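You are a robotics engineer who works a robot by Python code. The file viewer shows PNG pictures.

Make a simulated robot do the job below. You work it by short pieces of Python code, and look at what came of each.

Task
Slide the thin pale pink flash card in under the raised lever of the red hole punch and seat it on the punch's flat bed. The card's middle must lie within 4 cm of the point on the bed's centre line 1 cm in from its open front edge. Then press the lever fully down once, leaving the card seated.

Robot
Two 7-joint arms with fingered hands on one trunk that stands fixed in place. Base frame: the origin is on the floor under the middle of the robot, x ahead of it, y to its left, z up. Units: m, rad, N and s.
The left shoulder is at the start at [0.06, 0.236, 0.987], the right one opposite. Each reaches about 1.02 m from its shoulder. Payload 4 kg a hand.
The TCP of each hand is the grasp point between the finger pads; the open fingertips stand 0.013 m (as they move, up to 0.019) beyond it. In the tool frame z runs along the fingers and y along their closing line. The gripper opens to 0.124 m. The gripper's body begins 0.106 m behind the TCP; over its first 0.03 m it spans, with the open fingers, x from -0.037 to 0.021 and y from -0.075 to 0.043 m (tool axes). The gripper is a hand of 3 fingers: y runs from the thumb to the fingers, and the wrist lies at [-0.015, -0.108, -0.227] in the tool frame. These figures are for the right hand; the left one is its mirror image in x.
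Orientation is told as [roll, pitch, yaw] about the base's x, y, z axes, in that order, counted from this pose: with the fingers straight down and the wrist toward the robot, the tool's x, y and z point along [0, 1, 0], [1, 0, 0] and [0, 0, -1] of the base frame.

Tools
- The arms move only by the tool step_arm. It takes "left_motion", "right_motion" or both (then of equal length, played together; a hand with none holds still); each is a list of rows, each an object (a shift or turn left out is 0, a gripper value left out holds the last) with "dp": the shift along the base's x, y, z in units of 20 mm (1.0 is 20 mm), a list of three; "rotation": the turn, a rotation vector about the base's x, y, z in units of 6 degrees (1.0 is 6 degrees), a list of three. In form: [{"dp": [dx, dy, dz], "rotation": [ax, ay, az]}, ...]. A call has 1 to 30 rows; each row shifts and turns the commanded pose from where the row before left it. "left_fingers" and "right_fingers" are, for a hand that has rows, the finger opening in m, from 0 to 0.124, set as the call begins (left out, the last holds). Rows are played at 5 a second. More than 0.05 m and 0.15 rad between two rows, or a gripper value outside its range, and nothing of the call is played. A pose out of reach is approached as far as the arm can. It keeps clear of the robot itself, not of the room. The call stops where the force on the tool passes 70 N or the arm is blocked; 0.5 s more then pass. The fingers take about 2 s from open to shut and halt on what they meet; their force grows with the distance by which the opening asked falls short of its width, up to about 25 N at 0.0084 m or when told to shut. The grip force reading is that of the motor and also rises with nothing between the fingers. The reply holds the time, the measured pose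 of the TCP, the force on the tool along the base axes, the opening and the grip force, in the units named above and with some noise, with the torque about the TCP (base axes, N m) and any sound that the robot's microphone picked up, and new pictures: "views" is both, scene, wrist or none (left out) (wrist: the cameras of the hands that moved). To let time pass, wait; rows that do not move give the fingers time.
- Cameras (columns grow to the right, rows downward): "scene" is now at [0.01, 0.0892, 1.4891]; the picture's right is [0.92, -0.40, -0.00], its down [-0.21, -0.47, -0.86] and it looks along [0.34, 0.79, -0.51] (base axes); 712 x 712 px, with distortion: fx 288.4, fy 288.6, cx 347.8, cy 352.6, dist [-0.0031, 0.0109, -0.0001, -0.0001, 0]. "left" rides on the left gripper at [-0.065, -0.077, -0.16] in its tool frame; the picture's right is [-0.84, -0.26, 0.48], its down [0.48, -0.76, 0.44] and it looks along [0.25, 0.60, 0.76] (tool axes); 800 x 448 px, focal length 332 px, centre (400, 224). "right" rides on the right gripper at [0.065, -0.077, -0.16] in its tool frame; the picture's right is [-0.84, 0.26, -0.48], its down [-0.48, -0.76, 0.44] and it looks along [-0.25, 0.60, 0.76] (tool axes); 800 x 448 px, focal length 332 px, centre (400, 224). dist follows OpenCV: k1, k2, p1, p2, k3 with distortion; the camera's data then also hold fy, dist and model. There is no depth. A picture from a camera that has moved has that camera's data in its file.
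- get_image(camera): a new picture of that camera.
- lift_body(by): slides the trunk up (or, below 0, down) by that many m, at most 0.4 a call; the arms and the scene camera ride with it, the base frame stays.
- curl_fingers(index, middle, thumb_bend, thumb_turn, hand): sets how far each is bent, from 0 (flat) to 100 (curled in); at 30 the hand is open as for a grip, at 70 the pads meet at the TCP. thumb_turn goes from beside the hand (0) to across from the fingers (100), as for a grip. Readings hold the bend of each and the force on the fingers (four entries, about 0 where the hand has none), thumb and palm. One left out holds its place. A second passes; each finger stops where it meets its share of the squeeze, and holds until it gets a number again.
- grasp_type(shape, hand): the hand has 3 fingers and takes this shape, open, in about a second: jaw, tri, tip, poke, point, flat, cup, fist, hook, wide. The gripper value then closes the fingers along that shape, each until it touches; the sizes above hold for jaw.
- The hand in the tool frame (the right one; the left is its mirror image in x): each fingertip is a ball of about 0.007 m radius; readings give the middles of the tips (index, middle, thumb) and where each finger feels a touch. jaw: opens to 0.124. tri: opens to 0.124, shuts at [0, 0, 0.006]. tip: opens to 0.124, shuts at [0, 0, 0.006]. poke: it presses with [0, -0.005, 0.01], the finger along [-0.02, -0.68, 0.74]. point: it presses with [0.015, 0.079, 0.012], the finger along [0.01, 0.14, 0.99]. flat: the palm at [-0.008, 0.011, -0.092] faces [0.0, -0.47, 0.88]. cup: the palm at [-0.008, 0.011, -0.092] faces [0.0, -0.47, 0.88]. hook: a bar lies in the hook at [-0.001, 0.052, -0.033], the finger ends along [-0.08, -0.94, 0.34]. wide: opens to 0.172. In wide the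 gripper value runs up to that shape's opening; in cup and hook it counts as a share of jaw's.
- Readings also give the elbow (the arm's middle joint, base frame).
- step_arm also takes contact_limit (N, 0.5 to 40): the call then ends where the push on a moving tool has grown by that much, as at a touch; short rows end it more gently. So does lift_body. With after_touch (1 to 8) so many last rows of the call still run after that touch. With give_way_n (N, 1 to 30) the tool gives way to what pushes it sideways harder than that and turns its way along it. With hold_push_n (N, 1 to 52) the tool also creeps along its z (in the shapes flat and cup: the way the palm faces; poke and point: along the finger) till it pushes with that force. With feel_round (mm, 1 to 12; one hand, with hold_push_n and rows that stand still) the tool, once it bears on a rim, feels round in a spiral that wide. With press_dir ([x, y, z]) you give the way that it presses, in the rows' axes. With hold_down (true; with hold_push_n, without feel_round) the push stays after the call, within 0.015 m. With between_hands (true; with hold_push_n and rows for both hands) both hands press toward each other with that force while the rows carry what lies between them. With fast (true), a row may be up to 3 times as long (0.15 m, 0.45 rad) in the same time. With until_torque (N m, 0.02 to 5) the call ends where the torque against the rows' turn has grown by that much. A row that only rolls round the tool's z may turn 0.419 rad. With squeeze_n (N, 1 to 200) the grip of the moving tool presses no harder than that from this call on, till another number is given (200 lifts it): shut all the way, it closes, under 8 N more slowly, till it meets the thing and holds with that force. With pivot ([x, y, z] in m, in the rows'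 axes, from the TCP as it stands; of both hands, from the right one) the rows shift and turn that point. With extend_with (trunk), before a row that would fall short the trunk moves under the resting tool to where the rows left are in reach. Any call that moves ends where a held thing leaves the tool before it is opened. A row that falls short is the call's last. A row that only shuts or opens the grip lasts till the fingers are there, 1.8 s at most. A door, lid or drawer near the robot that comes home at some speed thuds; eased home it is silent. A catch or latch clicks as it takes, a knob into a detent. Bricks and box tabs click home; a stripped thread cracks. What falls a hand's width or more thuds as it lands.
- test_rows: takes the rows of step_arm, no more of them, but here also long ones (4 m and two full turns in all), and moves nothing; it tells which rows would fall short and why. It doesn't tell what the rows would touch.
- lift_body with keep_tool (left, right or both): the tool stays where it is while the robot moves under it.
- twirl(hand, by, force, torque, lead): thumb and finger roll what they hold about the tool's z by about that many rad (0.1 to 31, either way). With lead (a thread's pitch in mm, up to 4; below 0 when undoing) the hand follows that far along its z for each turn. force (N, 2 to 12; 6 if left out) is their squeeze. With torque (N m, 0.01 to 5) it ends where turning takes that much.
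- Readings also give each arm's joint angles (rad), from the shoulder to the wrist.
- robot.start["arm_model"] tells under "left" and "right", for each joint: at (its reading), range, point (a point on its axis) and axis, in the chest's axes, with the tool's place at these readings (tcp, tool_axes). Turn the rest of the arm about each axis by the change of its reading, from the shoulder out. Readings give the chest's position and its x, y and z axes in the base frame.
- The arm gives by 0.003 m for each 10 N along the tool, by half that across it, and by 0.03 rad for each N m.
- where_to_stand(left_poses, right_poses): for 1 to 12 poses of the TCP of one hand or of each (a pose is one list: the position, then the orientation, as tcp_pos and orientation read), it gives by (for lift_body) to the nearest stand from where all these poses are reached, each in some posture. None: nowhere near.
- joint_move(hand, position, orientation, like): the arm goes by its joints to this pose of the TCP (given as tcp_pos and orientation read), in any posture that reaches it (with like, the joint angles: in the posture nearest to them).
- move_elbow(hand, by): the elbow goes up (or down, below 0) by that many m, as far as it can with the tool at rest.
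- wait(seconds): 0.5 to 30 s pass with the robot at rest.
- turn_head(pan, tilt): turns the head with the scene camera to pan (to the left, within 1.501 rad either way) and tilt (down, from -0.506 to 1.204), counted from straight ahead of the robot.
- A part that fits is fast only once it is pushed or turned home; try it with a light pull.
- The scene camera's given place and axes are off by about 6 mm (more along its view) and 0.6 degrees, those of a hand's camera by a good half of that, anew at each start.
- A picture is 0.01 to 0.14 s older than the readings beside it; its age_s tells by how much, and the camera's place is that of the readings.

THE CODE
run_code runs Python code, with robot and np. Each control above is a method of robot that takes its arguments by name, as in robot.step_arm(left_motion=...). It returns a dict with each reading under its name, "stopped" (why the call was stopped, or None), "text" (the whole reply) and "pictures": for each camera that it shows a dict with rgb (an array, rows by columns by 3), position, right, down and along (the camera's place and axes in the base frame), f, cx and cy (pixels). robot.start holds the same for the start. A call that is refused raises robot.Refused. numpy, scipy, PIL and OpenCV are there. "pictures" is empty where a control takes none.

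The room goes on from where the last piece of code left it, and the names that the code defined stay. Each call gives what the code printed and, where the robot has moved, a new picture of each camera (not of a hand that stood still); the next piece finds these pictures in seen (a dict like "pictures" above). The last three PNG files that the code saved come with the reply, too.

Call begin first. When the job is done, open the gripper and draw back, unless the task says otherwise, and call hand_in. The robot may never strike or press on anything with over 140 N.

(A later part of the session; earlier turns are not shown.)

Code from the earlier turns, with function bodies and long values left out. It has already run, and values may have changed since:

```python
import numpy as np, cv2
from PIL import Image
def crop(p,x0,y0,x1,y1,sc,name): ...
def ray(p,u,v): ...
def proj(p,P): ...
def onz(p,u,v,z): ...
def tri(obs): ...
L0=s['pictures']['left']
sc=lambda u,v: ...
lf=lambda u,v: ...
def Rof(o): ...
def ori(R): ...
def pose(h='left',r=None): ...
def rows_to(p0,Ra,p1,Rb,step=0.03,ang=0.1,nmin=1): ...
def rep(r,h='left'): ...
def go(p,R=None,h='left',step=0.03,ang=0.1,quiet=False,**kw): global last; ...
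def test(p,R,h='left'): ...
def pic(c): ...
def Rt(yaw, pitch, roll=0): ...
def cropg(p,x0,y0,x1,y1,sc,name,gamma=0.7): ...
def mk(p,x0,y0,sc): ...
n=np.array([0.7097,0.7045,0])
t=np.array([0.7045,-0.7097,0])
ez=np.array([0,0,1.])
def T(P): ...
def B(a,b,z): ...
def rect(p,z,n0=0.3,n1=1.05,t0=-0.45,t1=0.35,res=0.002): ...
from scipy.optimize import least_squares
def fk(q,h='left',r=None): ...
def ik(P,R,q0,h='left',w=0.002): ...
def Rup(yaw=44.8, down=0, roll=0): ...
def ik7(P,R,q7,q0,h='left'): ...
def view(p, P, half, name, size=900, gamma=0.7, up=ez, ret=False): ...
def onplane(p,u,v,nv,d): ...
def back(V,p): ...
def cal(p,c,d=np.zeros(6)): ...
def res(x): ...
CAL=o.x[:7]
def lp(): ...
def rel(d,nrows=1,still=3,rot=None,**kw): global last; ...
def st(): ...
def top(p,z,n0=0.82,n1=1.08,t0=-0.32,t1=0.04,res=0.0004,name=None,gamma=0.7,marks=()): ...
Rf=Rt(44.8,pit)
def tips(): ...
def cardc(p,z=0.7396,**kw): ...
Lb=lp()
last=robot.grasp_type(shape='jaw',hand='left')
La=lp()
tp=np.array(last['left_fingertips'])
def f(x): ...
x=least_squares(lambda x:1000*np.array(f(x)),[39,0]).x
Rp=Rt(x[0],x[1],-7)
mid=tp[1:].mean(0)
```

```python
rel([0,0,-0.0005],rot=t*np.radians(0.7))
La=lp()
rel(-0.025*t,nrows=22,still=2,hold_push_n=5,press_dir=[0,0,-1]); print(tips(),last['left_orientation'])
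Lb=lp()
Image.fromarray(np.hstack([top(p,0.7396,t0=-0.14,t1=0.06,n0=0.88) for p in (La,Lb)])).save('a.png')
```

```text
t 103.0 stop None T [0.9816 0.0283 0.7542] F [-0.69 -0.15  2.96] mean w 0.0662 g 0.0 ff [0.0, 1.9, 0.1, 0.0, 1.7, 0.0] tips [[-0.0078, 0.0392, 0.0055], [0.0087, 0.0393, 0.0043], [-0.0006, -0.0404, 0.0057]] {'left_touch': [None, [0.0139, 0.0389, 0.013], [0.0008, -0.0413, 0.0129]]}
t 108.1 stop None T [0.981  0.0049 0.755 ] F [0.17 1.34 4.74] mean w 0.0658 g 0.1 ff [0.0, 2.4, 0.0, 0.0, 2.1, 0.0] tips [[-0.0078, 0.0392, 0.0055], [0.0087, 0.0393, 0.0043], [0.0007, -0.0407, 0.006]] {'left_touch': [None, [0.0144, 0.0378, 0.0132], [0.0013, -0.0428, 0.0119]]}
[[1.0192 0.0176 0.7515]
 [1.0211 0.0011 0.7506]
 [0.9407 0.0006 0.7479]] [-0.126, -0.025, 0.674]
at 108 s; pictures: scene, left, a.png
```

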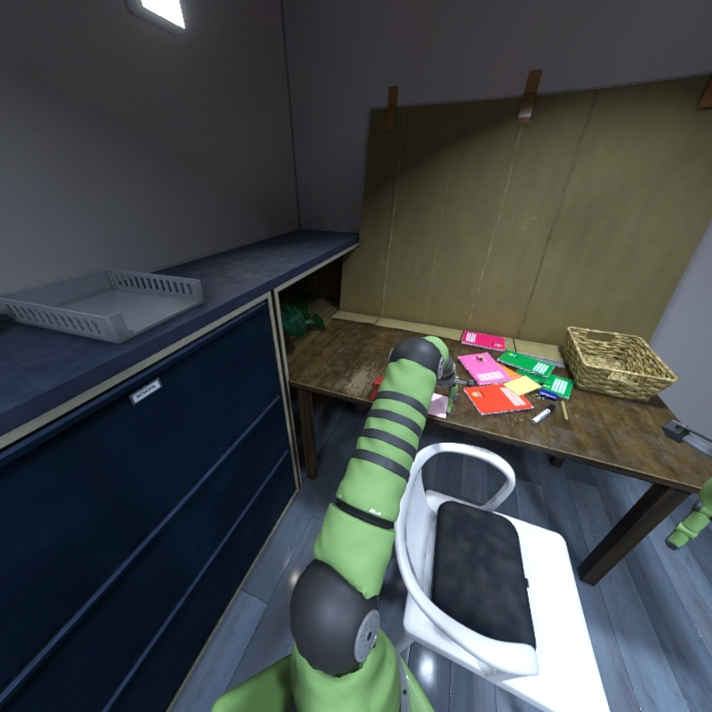

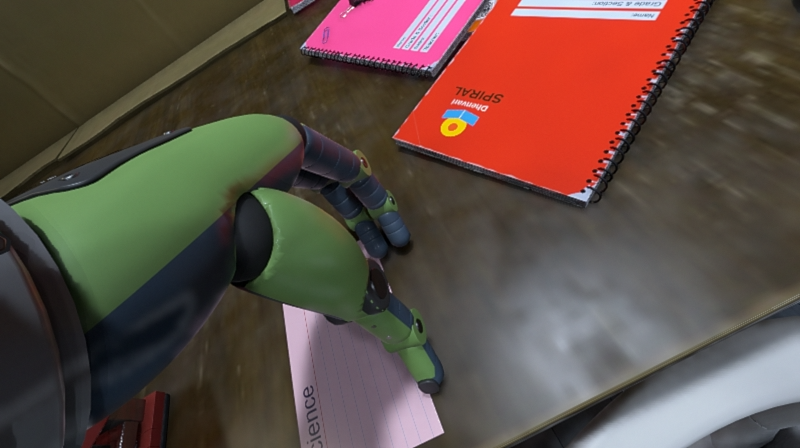

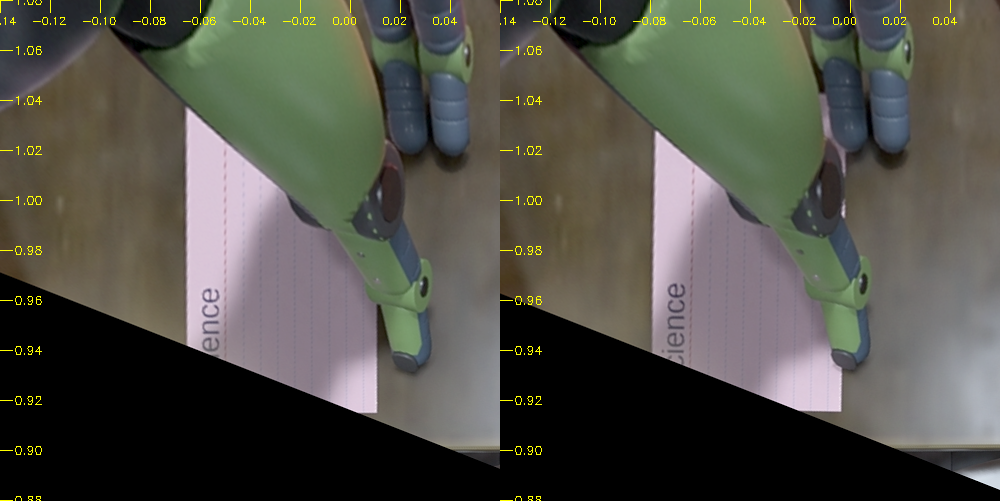

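```python
ims=[]
for k in range(2):
    rel(-0.035*t,nrows=27,still=2,hold_push_n=5,press_dir=[0,0,-1]); print(tips())
    Lb=lp(); ims.append(top(Lb,0.7396,t0=-0.20,t1=0.0,n0=0.88))
Image.fromarray(np.hstack(ims)).save('a.png')
```

```text
t 114.1 stop None T [ 0.9819 -0.0297  0.7534] F [-0.75  1.81  4.99] mean w 0.0651 g 0.5 ff [0.0, 2.3, 0.1, 0.0, 3.0, 0.0] tips [[-0.0078, 0.0392, 0.0055], [0.0084, 0.0389, 0.0037], [-0.0012, -0.0413, 0.0061]] {'left_touch': [None, [0.0126, 0.0365, 0.0119], [0.0002, -0.0408, 0.0118]]}
[[ 1.02   -0.0171  0.7498]
 [ 1.0215 -0.0333  0.7495]
 [ 0.9407 -0.0322  0.7466]]
t 120.1 stop None T [ 0.982  -0.0638  0.7537] F [-0.06  1.93  5.25] mean w 0.0647 g 0.1 ff [0.0, 2.3, 0.0, 0.0, 2.8, 0.1] tips [[-0.0078, 0.0392, 0.0055], [0.0081, 0.0395, 0.0042], [-0.0012, -0.0413, 0.0061]] {'left_touch': [None, [0.0136, 0.0373, 0.0122], [-0.0002, -0.0413, 0.0122]]}
[[ 1.0201 -0.0511  0.7501]
 [ 1.0222 -0.0669  0.7493]
 [ 0.9409 -0.0663  0.7469]]
at 120 s; pictures: scene, left, a.png
```

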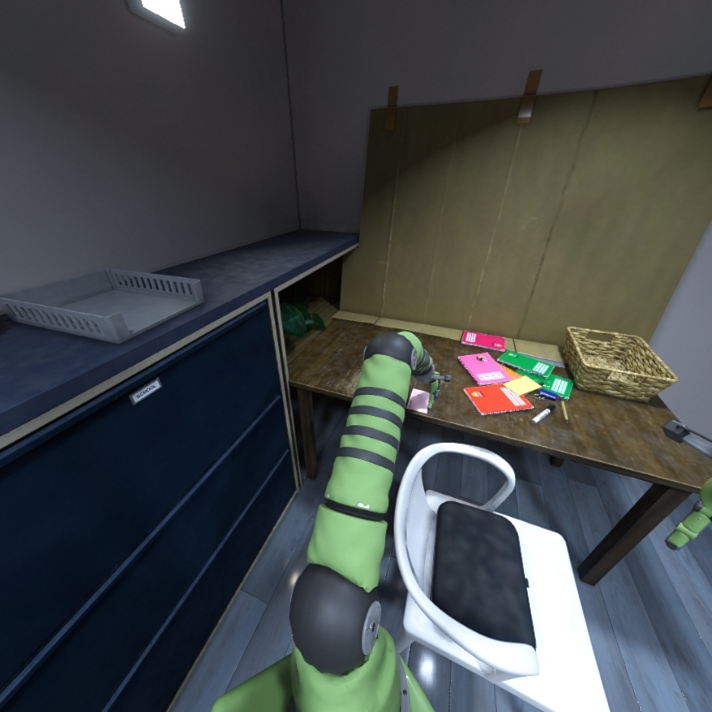

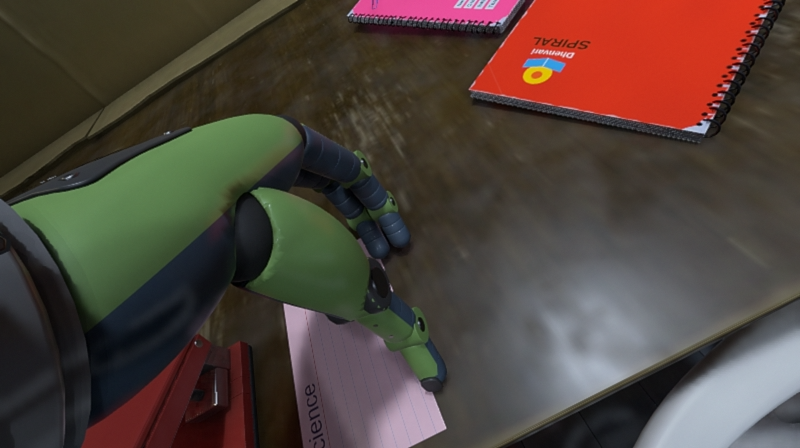

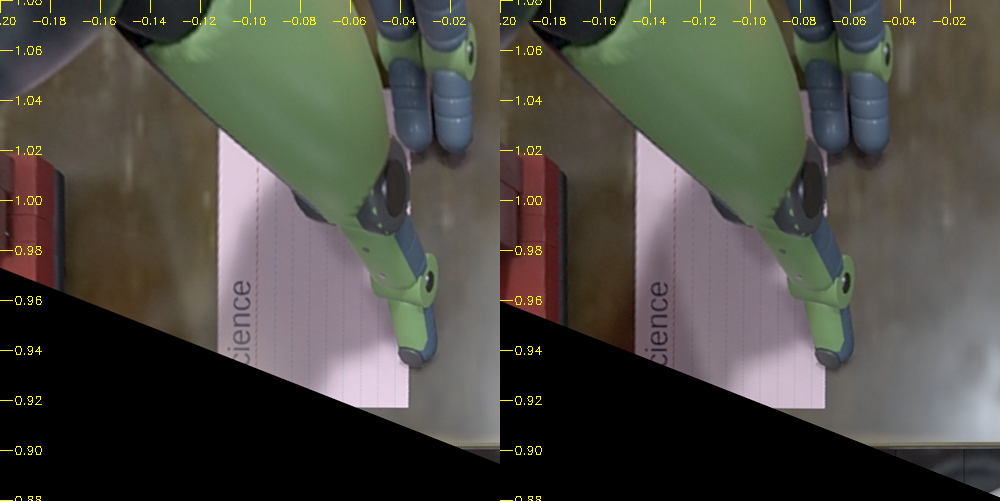

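```python
rel(-0.014*t,nrows=11,still=2,hold_push_n=5,press_dir=[0,0,-1]); print(tips())
rel(0.004*t+0.003*ez,nrows=2,still=0)
rel(0.03*ez,nrows=2,still=0)
Rq=Rt(44.8,-10,-2)
r=go(B(1.015,-0.115,0.80),Rq)
tp=np.array(last['left_fingertips']);print(tp,T(tp@Rq.T))
La=lp(); top(La,0.7396,t0=-0.22,t1=0.0,n0=0.88,n1=1.10,name='a.png')
```

```text
t 122.9 stop None T [ 0.982  -0.0779  0.7529] F [0.25 1.82 5.04] mean w 0.0648 g 0.1 ff [0.0, 1.9, 0.1, 0.1, 2.9, 0.0] tips [[-0.0078, 0.0392, 0.0055], [0.0081, 0.0395, 0.0042], [-0.0012, -0.0413, 0.0061]] {'left_touch': [None, [0.0135, 0.0362, 0.012], [-0.0001, -0.041, 0.0113]]}
[[ 1.0201 -0.0653  0.7494]
 [ 1.0221 -0.0811  0.7486]
 [ 0.9408 -0.0804  0.746 ]]
t 123.9 stop None T [ 0.9803 -0.0747  0.7545] F [ 0.64 -0.36  0.1 ]  w 0.0648 g 0.0 ff [0.0, 0.1, 0.0, 0.0, 0.9, 0.0] tips [[-0.0078, 0.0392, 0.0055], [0.0094, 0.0394, 0.0055], [-0.0007, -0.0404, 0.0053]] {'left_touch': [None, None, [0.0005, -0.0414, 0.0128]]}
t 124.8 stop None T [ 0.9815 -0.0759  0.7829] F [-0.28  0.14 -0.8 ]  w 0.0647 g 0.1 ff [0.0, 0.1, 0.0, 0.1, 0.0, 0.0] tips [[-0.0075, 0.0401, 0.0046], [0.0094, 0.0394, 0.0055], [-0.0007, -0.0404, 0.0053]] {}
t 126.0 stop None pos [0.6413, 0.795, 0.8028] ori [-0.033, 0.177, 0.777] F [0.2, -0.2, 0.3] M [0.0, 0.0, -0.01] w 0.0647 ff [0.1, 0.0, 0.0, 0.0, 0.1, 0.1] elb [0.3206, 0.5003, 1.1294]
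[[-0.0075  0.0401  0.0046]
 [ 0.0094  0.0394  0.0055]
 [-0.0007 -0.0404  0.0053]] [[ 0.0387  0.0079 -0.0112]
 [ 0.0378 -0.009  -0.0126]
 [-0.0407  0.0006  0.0018]]
at 126 s; pictures: scene, left, a.png
```

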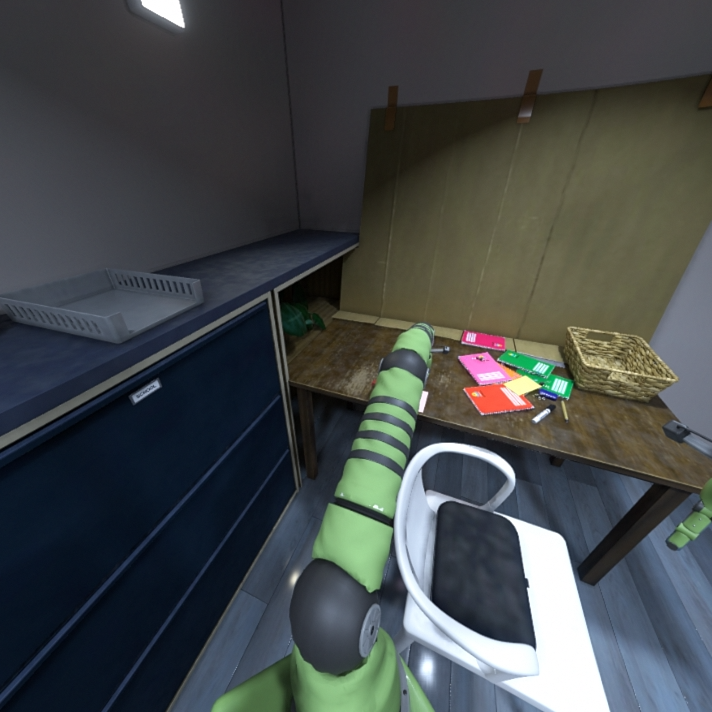

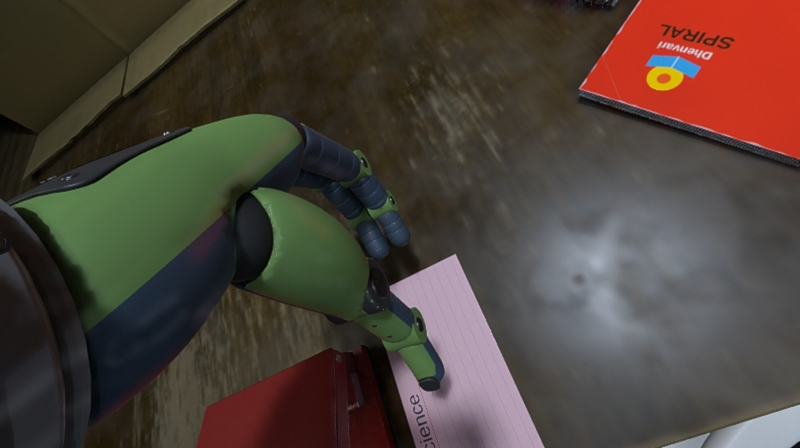

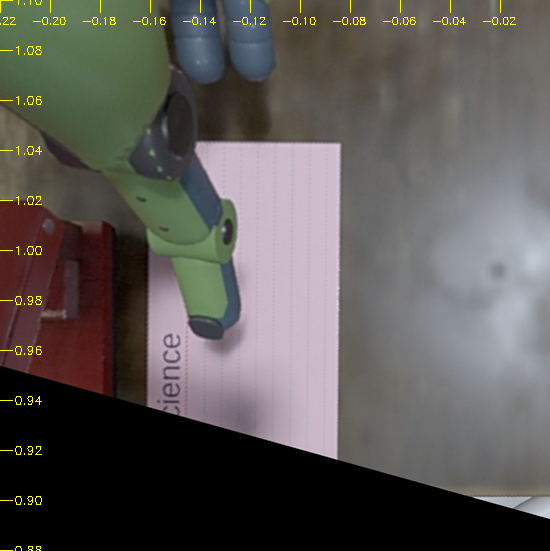

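```python
Rq=Rt(44.8,-10,2); mid=tp[:2].mean(0)
r=go(B(1.056,-0.122,0.757)-Rq@mid,Rq,contact_limit=4); print(tips())
r=go(B(1.056,-0.122,0.740)-Rq@mid,Rq,step=0.001,contact_limit=3); print(tips()); st()
rel([0,0,0],still=4,hold_push_n=5,press_dir=[0,0,-1]); print(tips())
```

```text
t 128.2 stop None pos [0.6361, 0.8034, 0.7674] ori [0.036, 0.175, 0.79] F [0.4, 0.4, 0.4] M [0.01, 0.03, 0.02] w 0.0647 ff [0.0, 0.0, 0.0, 0.0, 0.0, 0.0] elb [0.3352, 0.499, 1.1151]
[[ 1.0561 -0.115   0.7556]
 [ 1.0553 -0.1319  0.7555]
 [ 0.9767 -0.1212  0.7692]]
t 131.3 stop stopped in row 13 (left hand): the force on the tool changed by as much as was asked; the commanded pose now lies on the row's line, as far along as the tool got pos [0.6367, 0.8025, 0.7602] ori [0.036, 0.173, 0.792] F [-0.4, -0.4, 2.3] M [0.08, -0.06, 0.03] w 0.0644 ff [2.4, 0.1, 0.0, 0.1, 0.0, 0.0] elb [0.3331, 0.4992, 1.1095]
[[ 1.0546 -0.1139  0.7483]
 [ 1.0551 -0.131   0.7483]
 [ 0.9765 -0.1201  0.7619]]
t 131.3 stop stopped in row 13 (left hand): the force on the tool changed by as much as was asked; the commanded pose now lies on the row's line, as far along as the tool got T [ 1.0172 -0.121   0.7602] F [-0.57  0.    2.3 ]  w 0.0644 g 0.0 ff [2.4, 0.1, 0.0, 0.1, 0.0, 0.0] tips [[-0.0076, 0.0388, 0.005], [0.0094, 0.0394, 0.0055], [-0.0007, -0.0404, 0.0053]] {'left_touch': [[-0.0117, 0.0388, 0.0131], None, None]}
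t 132.9 stop None T [ 1.0171 -0.1208  0.7597] F [-1.08 -0.84  3.75] mean w 0.0649 g 0.1 ff [4.2, 0.0, 0.0, 0.0, 0.0, 0.0] tips [[-0.0076, 0.0388, 0.005], [0.0094, 0.0394, 0.0055], [-0.0007, -0.0404, 0.0053]] {'left_touch': [[-0.0121, 0.0402, 0.0131], None, None]}
[[ 1.0545 -0.1137  0.7479]
 [ 1.055  -0.1307  0.7479]
 [ 0.9764 -0.12    0.7613]]
at 133 s; pictures: scene, left
```

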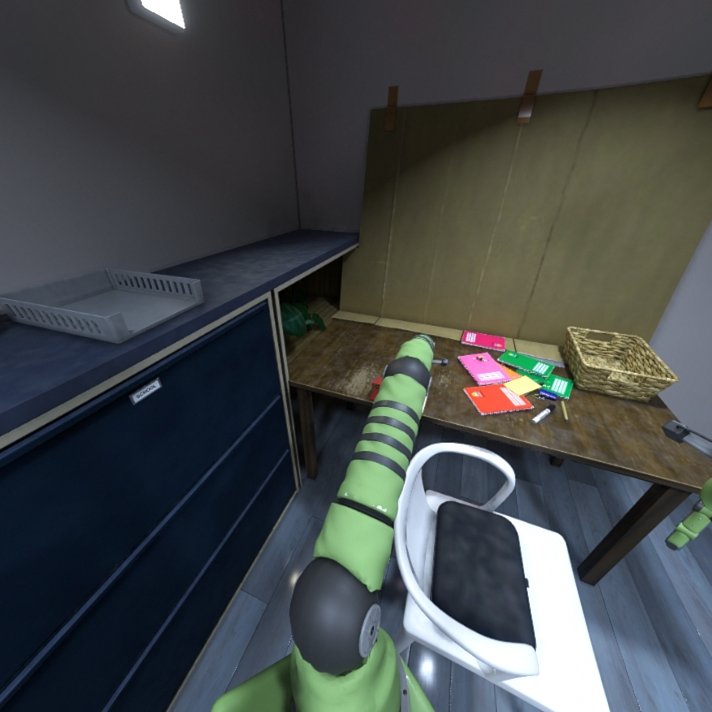

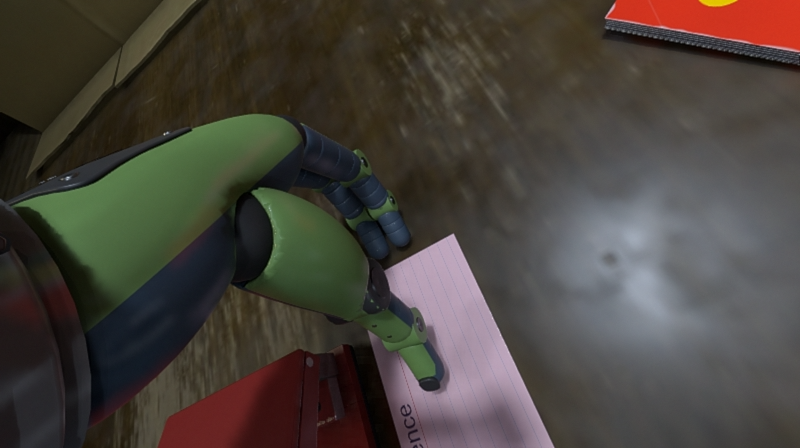

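```python
for i in range(3):
    rel([0,0,0],still=3,rot=-n*np.radians(1.5),hold_push_n=5,press_dir=[0,0,-1])
    if last['left_finger forces'][1]>1.2: break
print(tips())
La=lp()
rel(-0.025*n,nrows=22,still=2,hold_push_n=5,press_dir=[0,0,-1]); print(tips(),last['left_orientation'])
Lb=lp()
Image.fromarray(np.hstack([top(p,0.7396,t0=-0.22,t1=-0.04,n0=0.88) for p in (La,Lb)])).save('a.png')
```

```text
t 134.0 stop None T [ 1.0174 -0.1206  0.7598] F [-1.6  -1.    4.56] mean w 0.0649 g 0.0 ff [5.0, 0.0, 0.1, 0.0, 0.1, 0.0] tips [[-0.0076, 0.0388, 0.005], [0.0094, 0.0394, 0.0055], [-0.0007, -0.0404, 0.0053]] {'left_touch': [[-0.0121, 0.0402, 0.0129], None, None]}
t 134.9 stop None T [ 1.0174 -0.1208  0.7597] F [-1.6  -1.04  4.78] mean w 0.0649 g 0.1 ff [5.0, 0.1, 0.0, 0.1, 0.0, 0.0] tips [[-0.0074, 0.0408, 0.0052], [0.0094, 0.0394, 0.0055], [-0.0007, -0.0404, 0.0053]] {'left_touch': [[-0.0078, 0.0413, 0.0127], None, None]}
t 135.9 stop None T [ 1.0191 -0.1219  0.7601] F [-0.28 -1.39  4.71] mean w 0.0657 g 0.1 ff [4.9, 0.0, 0.0, 0.1, 0.1, 0.0] tips [[-0.0072, 0.0411, 0.006], [0.0097, 0.0399, 0.0053], [-0.0007, -0.0404, 0.0053]] {'left_touch': [[-0.0032, 0.0424, 0.0132], None, None]}
[[ 1.0586 -0.1141  0.7476]
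 [ 1.0576 -0.131   0.7477]
 [ 0.9784 -0.1213  0.7617]]
t 141.0 stop None T [ 0.9941 -0.1212  0.7589] F [ 1.5  -0.1   4.65] mean w 0.065 g 0.0 ff [1.1, 4.0, 0.1, 0.1, 0.0, 0.0] tips [[-0.0082, 0.039, 0.0048], [0.0087, 0.0389, 0.004], [-0.0005, -0.0394, 0.0054]] {'left_touch': [[-0.0032, 0.0396, 0.0126], [0.0131, 0.0369, 0.012], None]}
[[ 1.0317 -0.1123  0.748 ]
 [ 1.0318 -0.1293  0.7481]
 [ 0.9544 -0.1211  0.7602]] [-0.041, 0.168, 0.768]
at 141 s; pictures: scene, left, a.png
```

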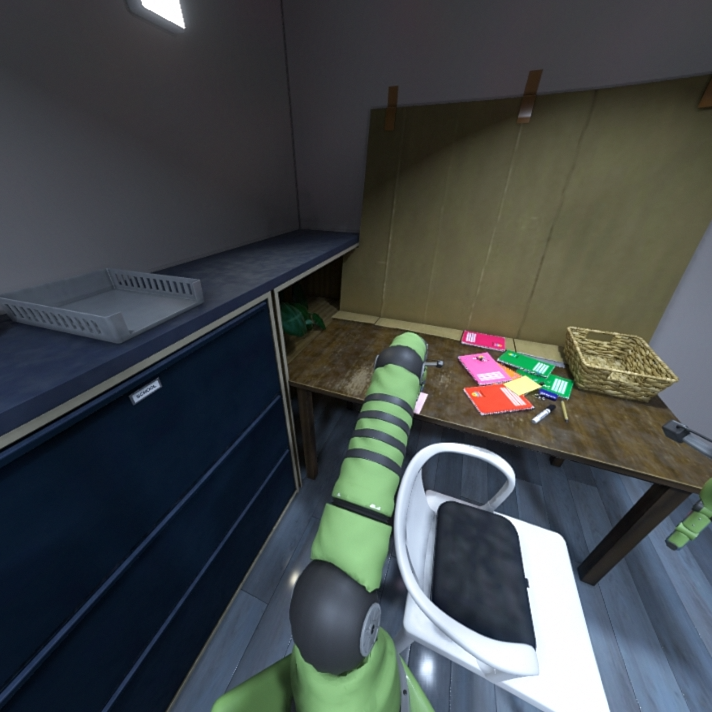

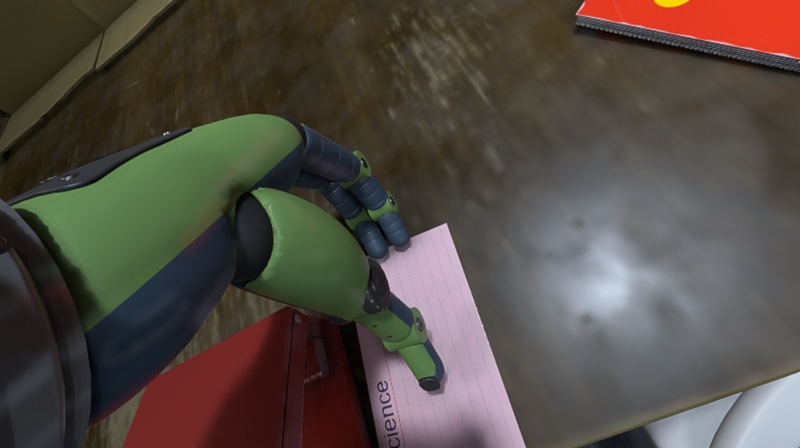

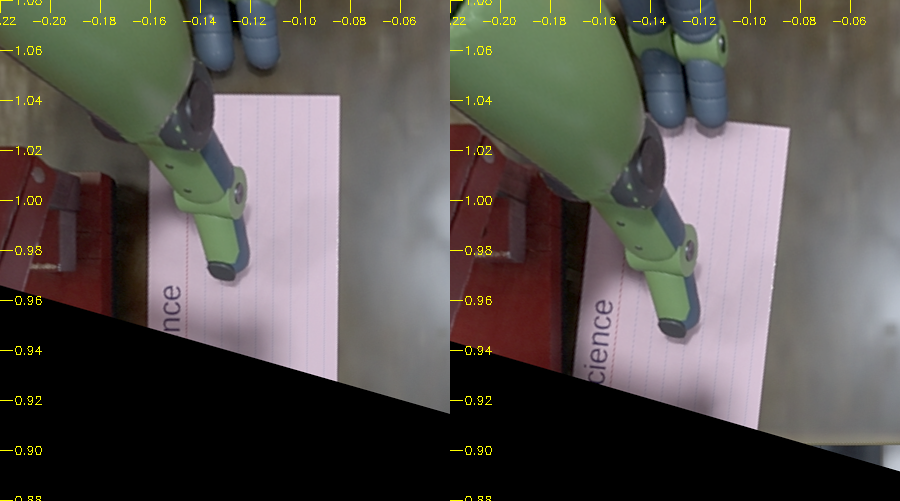

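```python
rel(0.012*ez+0.002*n,nrows=3,still=0)
r=go(B(0.95,-0.13,0.84),Rt(44.8,0))
La=lp(); top(La,0.7396,t0=-0.22,t1=-0.02,n0=0.86,n1=1.06,res=0.00025,name='a.png')
```

```text
t 142.2 stop None T [ 0.9951 -0.1218  0.768 ] F [-0.07  0.35 -0.3 ]  w 0.0654 g 0.1 ff [0.0, 0.1, 0.1, 0.0, 0.1, 0.1] tips [[-0.0082, 0.039, 0.0048], [0.009, 0.0398, 0.0042], [-0.0005, -0.0394, 0.0054]] {}
t 143.4 stop None pos [0.5804, 0.7625, 0.8416] ori [0.002, 0.0, 0.779] F [0.4, 0.4, -1.0] M [-0.02, 0.01, -0.02] w 0.0655 ff [0.0, 0.1, 0.1, 0.0, 0.0, 0.1] elb [0.2623, 0.4588, 1.2479]
at 143 s; pictures: scene, left, a.png
```

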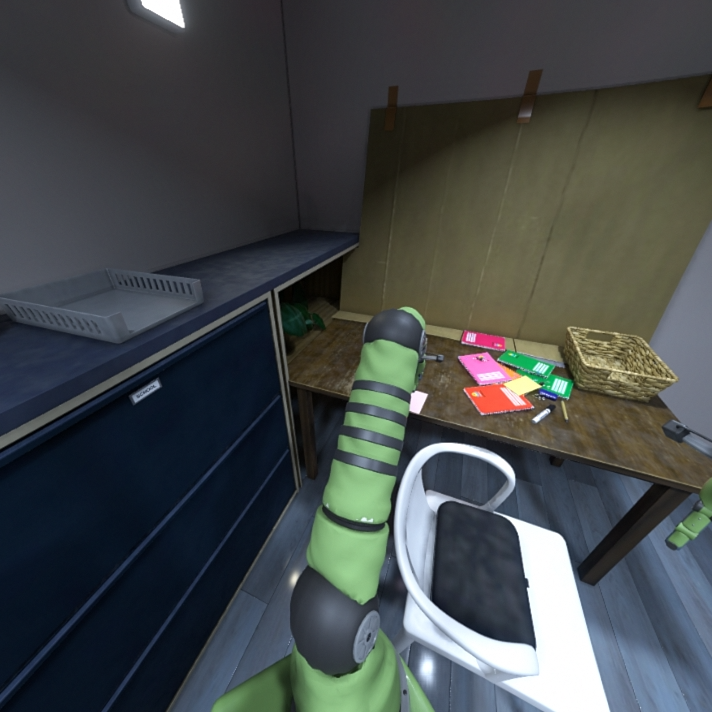

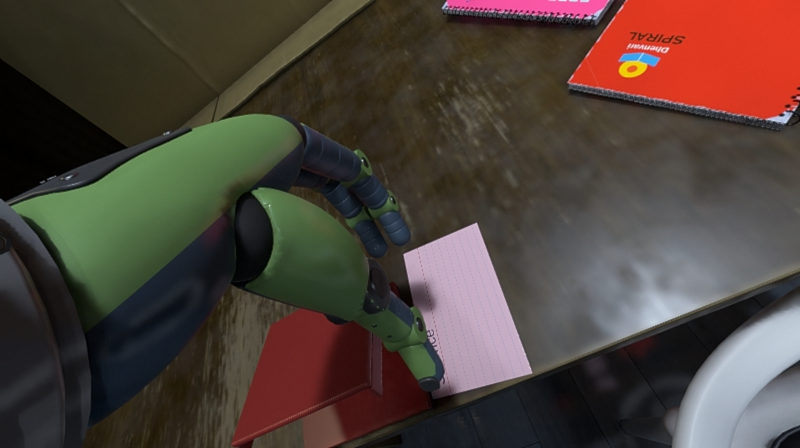

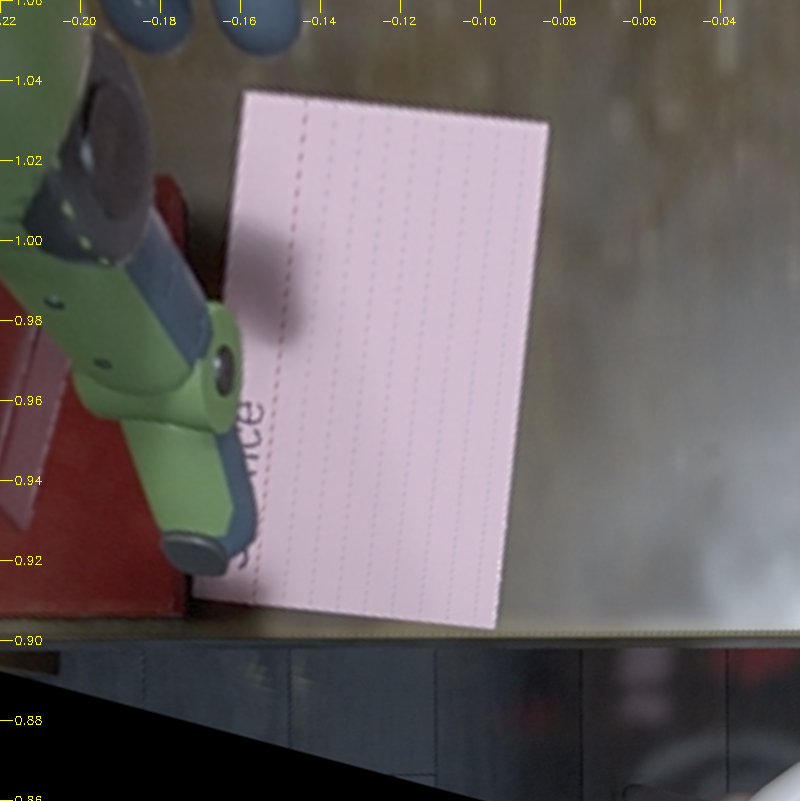

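```python
tp=np.array(last['left_fingertips'])
Rq=Rt(44.8,-10,-6); mid=tp[1]
r=go(B(1.046,-0.124,0.785)-Rq@mid,Rq)
r=go(B(1.046,-0.124,0.756)-Rq@mid,Rq,contact_limit=4); print(tips())
r=go(B(1.046,-0.124,0.740)-Rq@mid,Rq,step=0.001,contact_limit=3); print(tips()); st()
dt=-0.124-tips()[1,1]
rel(dt*t,nrows=2,still=3,hold_push_n=5,press_dir=[0,0,-1]); print(tips())
La=lp()
rel(-0.020*n,nrows=20,still=2,hold_push_n=5,press_dir=[0,0,-1]); print(tips(),last['left_orientation'])
Lb=lp()
Image.fromarray(np.hstack([top(p,0.7396,t0=-0.22,t1=-0.04,n0=0.88) for p in (La,Lb)])).save('a.png')
```

```text
t 144.6 stop None pos [0.6334, 0.7894, 0.7972] ori [-0.106, 0.177, 0.759] F [0.1, -0.2, 0.9] M [-0.02, 0.01, 0.01] w 0.0655 ff [0.0, 0.0, 0.0, 0.1, 0.0, 0.0] elb [0.3104, 0.5081, 1.136]
t 146.2 stop None pos [0.6351, 0.7917, 0.7665] ori [-0.107, 0.177, 0.769] F [-0.3, -0.1, -0.4] M [-0.03, 0.0, -0.01] w 0.0655 ff [0.0, 0.1, 0.0, 0.0, 0.0, 0.0] elb [0.3144, 0.511, 1.1216]
[[ 1.0475 -0.1046  0.755 ]
 [ 1.0469 -0.1225  0.7544]
 [ 0.9688 -0.1139  0.7682]]
t 148.9 stop stopped in row 11 (left hand): the force on the tool changed by as much as was asked; the commanded pose now lies on the row's line, as far along as the tool got pos [0.6348, 0.7953, 0.7609] ori [-0.101, 0.166, 0.771] F [0.6, -0.8, 1.1] M [0.03, -0.01, 0.01] w 0.0647 ff [0.0, 2.1, 0.0, 0.0, 0.0, 0.0] elb [0.3109, 0.514, 1.1181]
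[[ 1.05   -0.1075  0.7498]
 [ 1.0485 -0.1251  0.7483]
 [ 0.9711 -0.1166  0.7622]]
t 148.9 stop stopped in row 11 (left hand): the force on the tool changed by as much as was asked; the commanded pose now lies on the row's line, as far along as the tool got T [ 1.0108 -0.1172  0.7609] F [-0.14  0.99  1.1 ]  w 0.0647 g 0.1 ff [0.0, 2.1, 0.0, 0.0, 0.0, 0.0] tips [[-0.0088, 0.0406, 0.0054], [0.0089, 0.0392, 0.0053], [-0.0005, -0.0394, 0.0054]] {'left_touch': [None, [0.0128, 0.0368, 0.0129], None]}
t 150.3 stop None T [ 1.0108 -0.1165  0.7606] F [-0.3   0.45  4.73] mean w 0.0651 g 0.2 ff [0.0, 4.8, 0.0, 0.1, 0.1, 0.0] tips [[-0.0088, 0.0406, 0.0054], [0.0089, 0.0392, 0.0053], [-0.0005, -0.0394, 0.0054]] {'left_touch': [None, [0.0131, 0.0366, 0.0122], None]}
[[ 1.05   -0.1067  0.7496]
 [ 1.0486 -0.1243  0.7481]
 [ 0.9711 -0.116   0.7617]]
t 155.0 stop None T [ 0.9909 -0.1169  0.7601] F [1.8  0.03 5.04] mean w 0.0655 g 0.0 ff [0.0, 4.9, 0.0, 0.0, 0.0, 0.0] tips [[-0.0088, 0.0406, 0.0054], [0.009, 0.0396, 0.0041], [-0.0005, -0.0394, 0.0054]] {'left_touch': [None, [0.013, 0.0377, 0.0123], None]}
[[ 1.0302 -0.1072  0.7492]
 [ 1.0293 -0.1251  0.7488]
 [ 0.9512 -0.1163  0.7612]] [-0.102, 0.161, 0.772]
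at 155 s; pictures: scene, left, a.png
```

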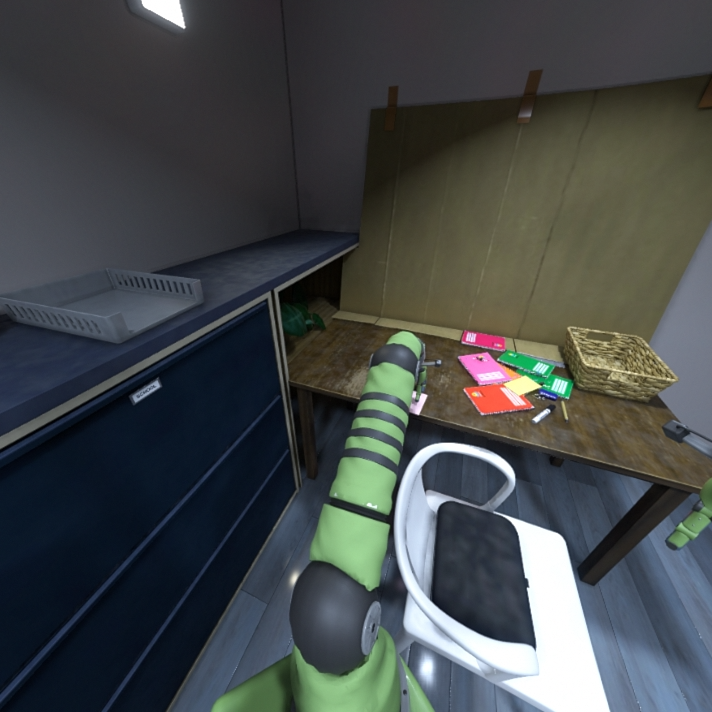

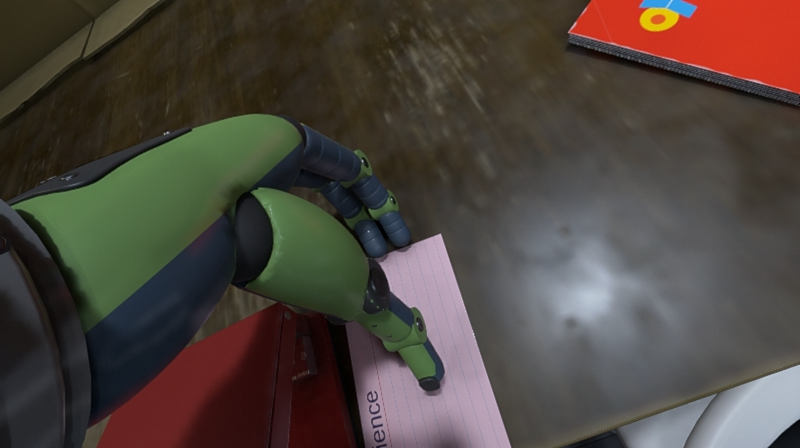

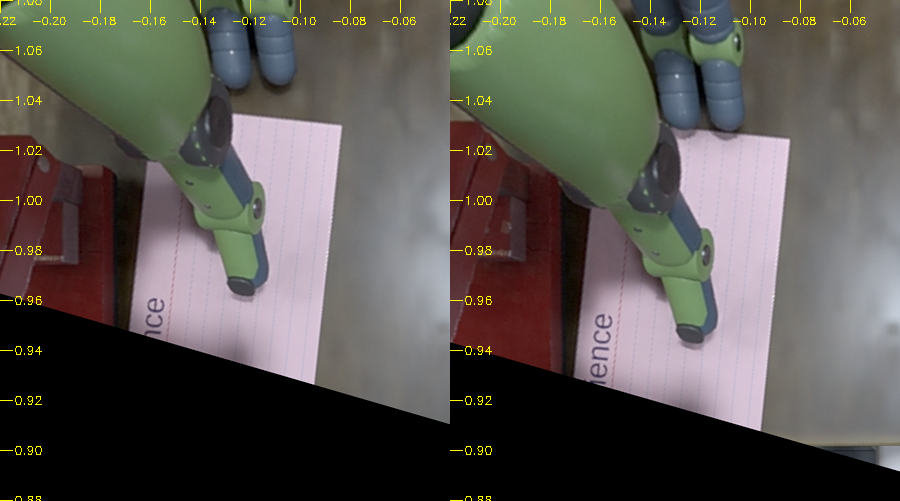

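```python
rel(0.003*n-0.004*t,nrows=4,still=1,hold_push_n=5,press_dir=[0,0,-1]); print(tips())
La=lp()
rel(-0.018*n,nrows=22,still=2,hold_push_n=5,press_dir=[0,0,-1]); print(tips(),last['left_orientation'])
Lb=lp()
Image.fromarray(np.hstack([top(p,0.7396,t0=-0.22,t1=-0.04,n0=0.86,n1=1.06) for p in (La,Lb)])).save('a.png')
```

```text
t 156.7 stop None T [ 0.9935 -0.1199  0.7595] F [-0.91  1.63  5.6 ]  w 0.0645 g 0.0 ff [0.1, 5.1, 0.0, 0.1, 0.0, 0.0] tips [[-0.0088, 0.0406, 0.0054], [0.0086, 0.0384, 0.0039], [-0.0005, -0.0394, 0.0054]] {'left_touch': [None, [0.0137, 0.0359, 0.0125], None]}
[[ 1.0327 -0.1101  0.7484]
 [ 1.0307 -0.1276  0.7485]
 [ 0.9537 -0.1194  0.7607]]
t 161.7 stop None T [ 0.9761 -0.1206  0.7599] F [ 1.84 -0.4   4.19] mean w 0.0652 g 0.0 ff [0.0, 3.8, 0.1, 0.0, 0.0, 0.0] tips [[-0.0088, 0.0406, 0.0054], [0.0081, 0.04, 0.005], [-0.0005, -0.0394, 0.0054]] {'left_touch': [None, [0.0127, 0.0384, 0.0125], None]}
[[ 1.0154 -0.1108  0.7489]
 [ 1.0148 -0.1277  0.7477]
 [ 0.9364 -0.1201  0.761 ]] [-0.103, 0.163, 0.769]
at 162 s; pictures: scene, left, a.png
```

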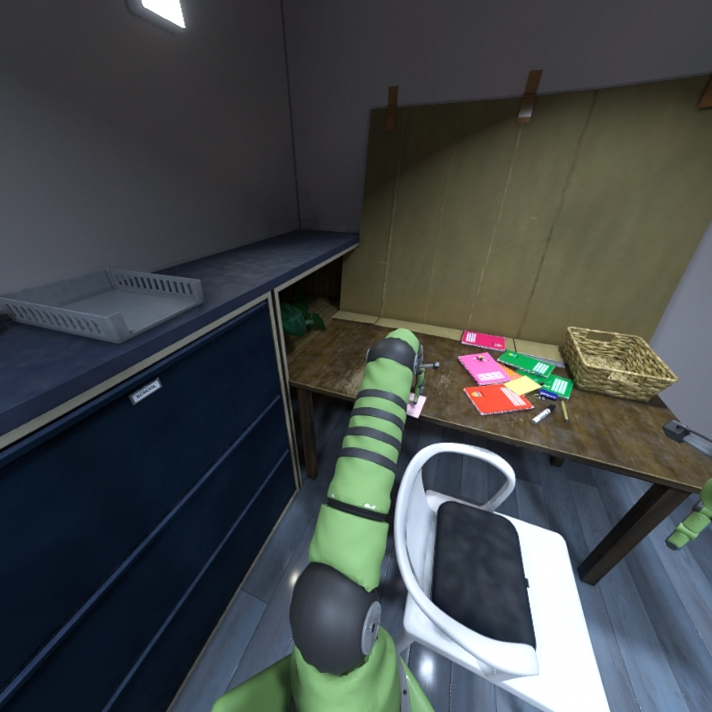

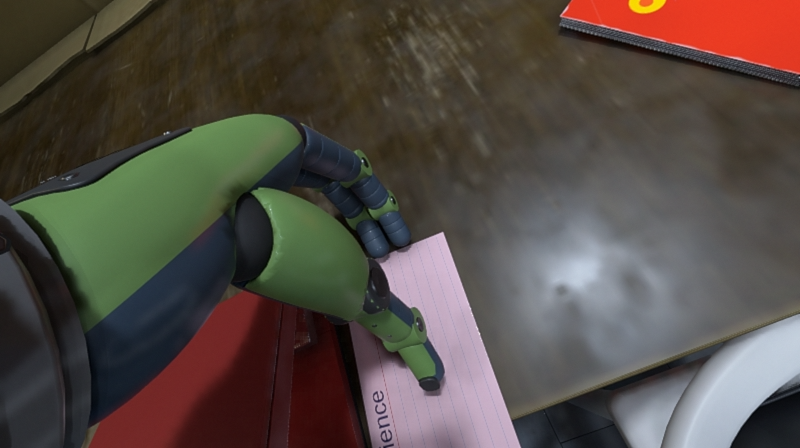

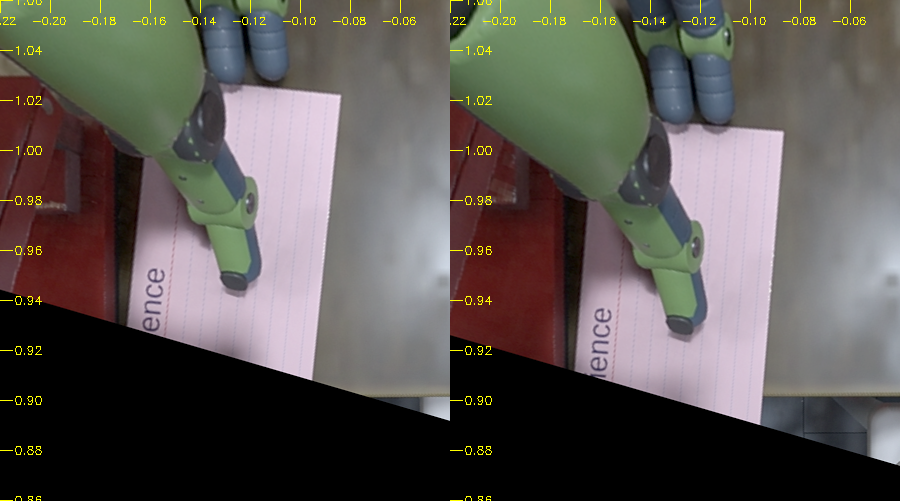

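```python
ims=[]
for k in range(2):
    rel(-0.014*n-0.0005*t,nrows=17,still=2,hold_push_n=5,press_dir=[0,0,-1]); print(tips())
    Lb=lp(); ims.append(top(Lb,0.7396,t0=-0.22,t1=-0.04,n0=0.84,n1=1.04))
Image.fromarray(np.hstack(ims)).save('a.png')
```

```text
t 166.2 stop None T [ 0.9605 -0.1202  0.7597] F [ 1.8  -0.48  5.26] mean w 0.0651 g 0.1 ff [0.0, 4.8, 0.0, 0.1, 0.0, 0.0] tips [[-0.0088, 0.0406, 0.0054], [0.009, 0.0405, 0.0043], [-0.0005, -0.0394, 0.0054]] {'left_touch': [None, [0.0134, 0.0379, 0.0121], None]}
[[ 0.9997 -0.1104  0.7488]
 [ 0.9998 -0.1282  0.7481]
 [ 0.9208 -0.1197  0.7608]]
t 170.3 stop None T [ 0.9481 -0.1205  0.76  ] F [1.65 0.14 5.87] mean w 0.0647 g 0.0 ff [0.1, 6.4, 0.1, 0.0, 0.0, 0.0] tips [[-0.0088, 0.0406, 0.0054], [0.0088, 0.0407, 0.0052], [-0.0005, -0.0394, 0.0054]] {'left_touch': [None, [0.0126, 0.038, 0.0127], None]}
[[ 0.9874 -0.1107  0.7492]
 [ 0.9875 -0.1282  0.7476]
 [ 0.9084 -0.12    0.761 ]]
at 170 s; pictures: scene, left, a.png
```

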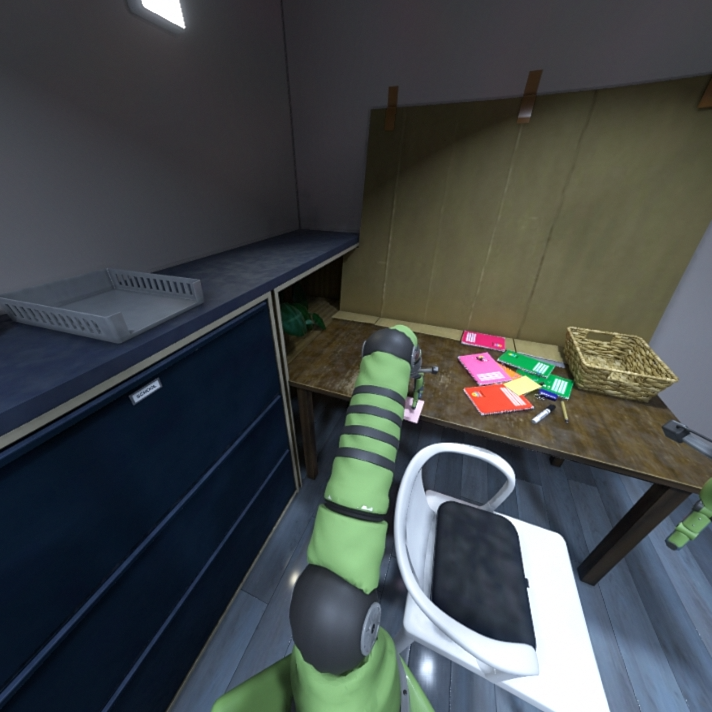

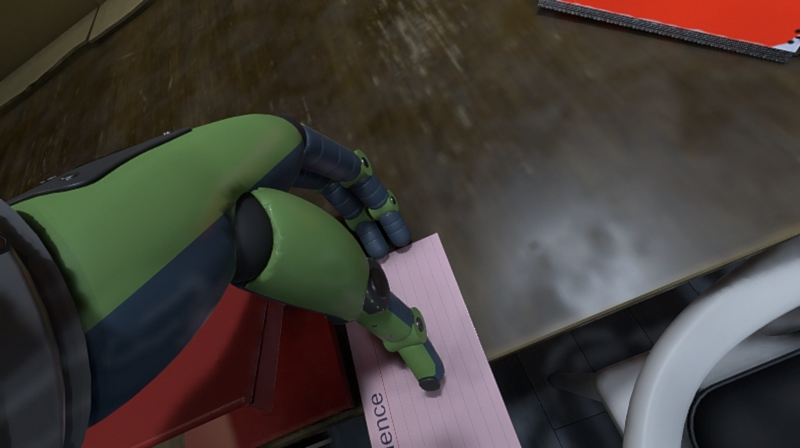

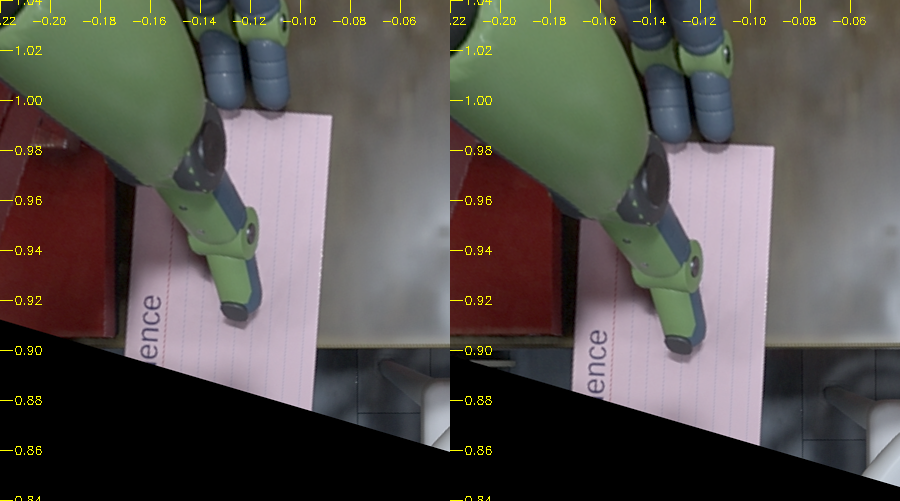

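```python
rel(0.012*ez+0.003*n,nrows=4,still=0)
r=go(B(0.92,-0.14,0.85),Rt(44.8,0))
La=lp()
r=go(B(0.80,-0.20,0.90),Rt(44.8,0))
Lb=lp()
r=go(B(0.70,-0.22,0.92),Rt(44.8,0))
Lc=lp()
top(La,0.7396,t0=-0.22,t1=-0.02,n0=0.82,n1=1.02,res=0.00025,name='a.png')
ims=[]
for z in (0.68,0.70,0.72,0.74,0.76,0.78):
    im=np.stack([rect(p,z,0.55,0.95,-0.25,0.15,0.001).min(2) for p in (cal(L0,CAL),Lb,Lc)],-1).copy()
    for a in (0.6,0.7,0.8,0.9): cv2.line(im,(0,int((0.95-a)*1000)),(400,int((0.95-a)*1000)),(120,120,120),1)
    for b in (-0.2,-0.1,0,0.1): cv2.line(im,(int((b+0.25)*1000),0),(int((b+0.25)*1000),400),(120,120,120),1)
    cv2.putText(im,str(z),(5,20),0,0.6,(255,255,255),1)
    ims.append(im[:400,:400])
Image.fromarray(np.vstack([np.hstack(ims[:3]),np.hstack(ims[3:])])).save('b.png')
```

```text
t 171.5 stop None T [ 0.9472 -0.1196  0.7677] F [ 0.07  0.64 -0.3 ]  w 0.0652 g 0.0 ff [0.1, 0.0, 0.0, 0.1, 0.0, 0.0] tips [[-0.0088, 0.0406, 0.0054], [0.0088, 0.0407, 0.0052], [-0.0005, -0.0394, 0.0054]] {}
t 172.7 stop None pos [0.5529, 0.7482, 0.8495] ori [-0.001, -0.004, 0.778] F [-0.2, 0.1, 0.4] M [0.01, 0.0, 0.02] w 0.0652 ff [0.1, 0.1, 0.1, 0.0, 0.0, 0.0] elb [0.24, 0.4518, 1.2728]
t 174.4 stop None pos [0.4287, 0.7064, 0.901] ori [0.004, 0.003, 0.777] F [-0.1, 0.4, 0.5] M [0.02, 0.02, 0.02] w 0.0652 ff [0.0, 0.0, 0.1, 0.1, 0.1, 0.0] elb [0.1297, 0.416, 1.339]
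t 175.9 stop None pos [0.341, 0.6491, 0.9222] ori [-0.005, 0.001, 0.788] F [0.0, -0.8, -0.5] M [-0.03, 0.03, -0.01] w 0.0652 ff [0.1, 0.0, 0.0, 0.0, 0.1, 0.0] elb [0.0163, 0.3778, 1.3585]
at 176 s; pictures: scene, left, a.png, b.png
```

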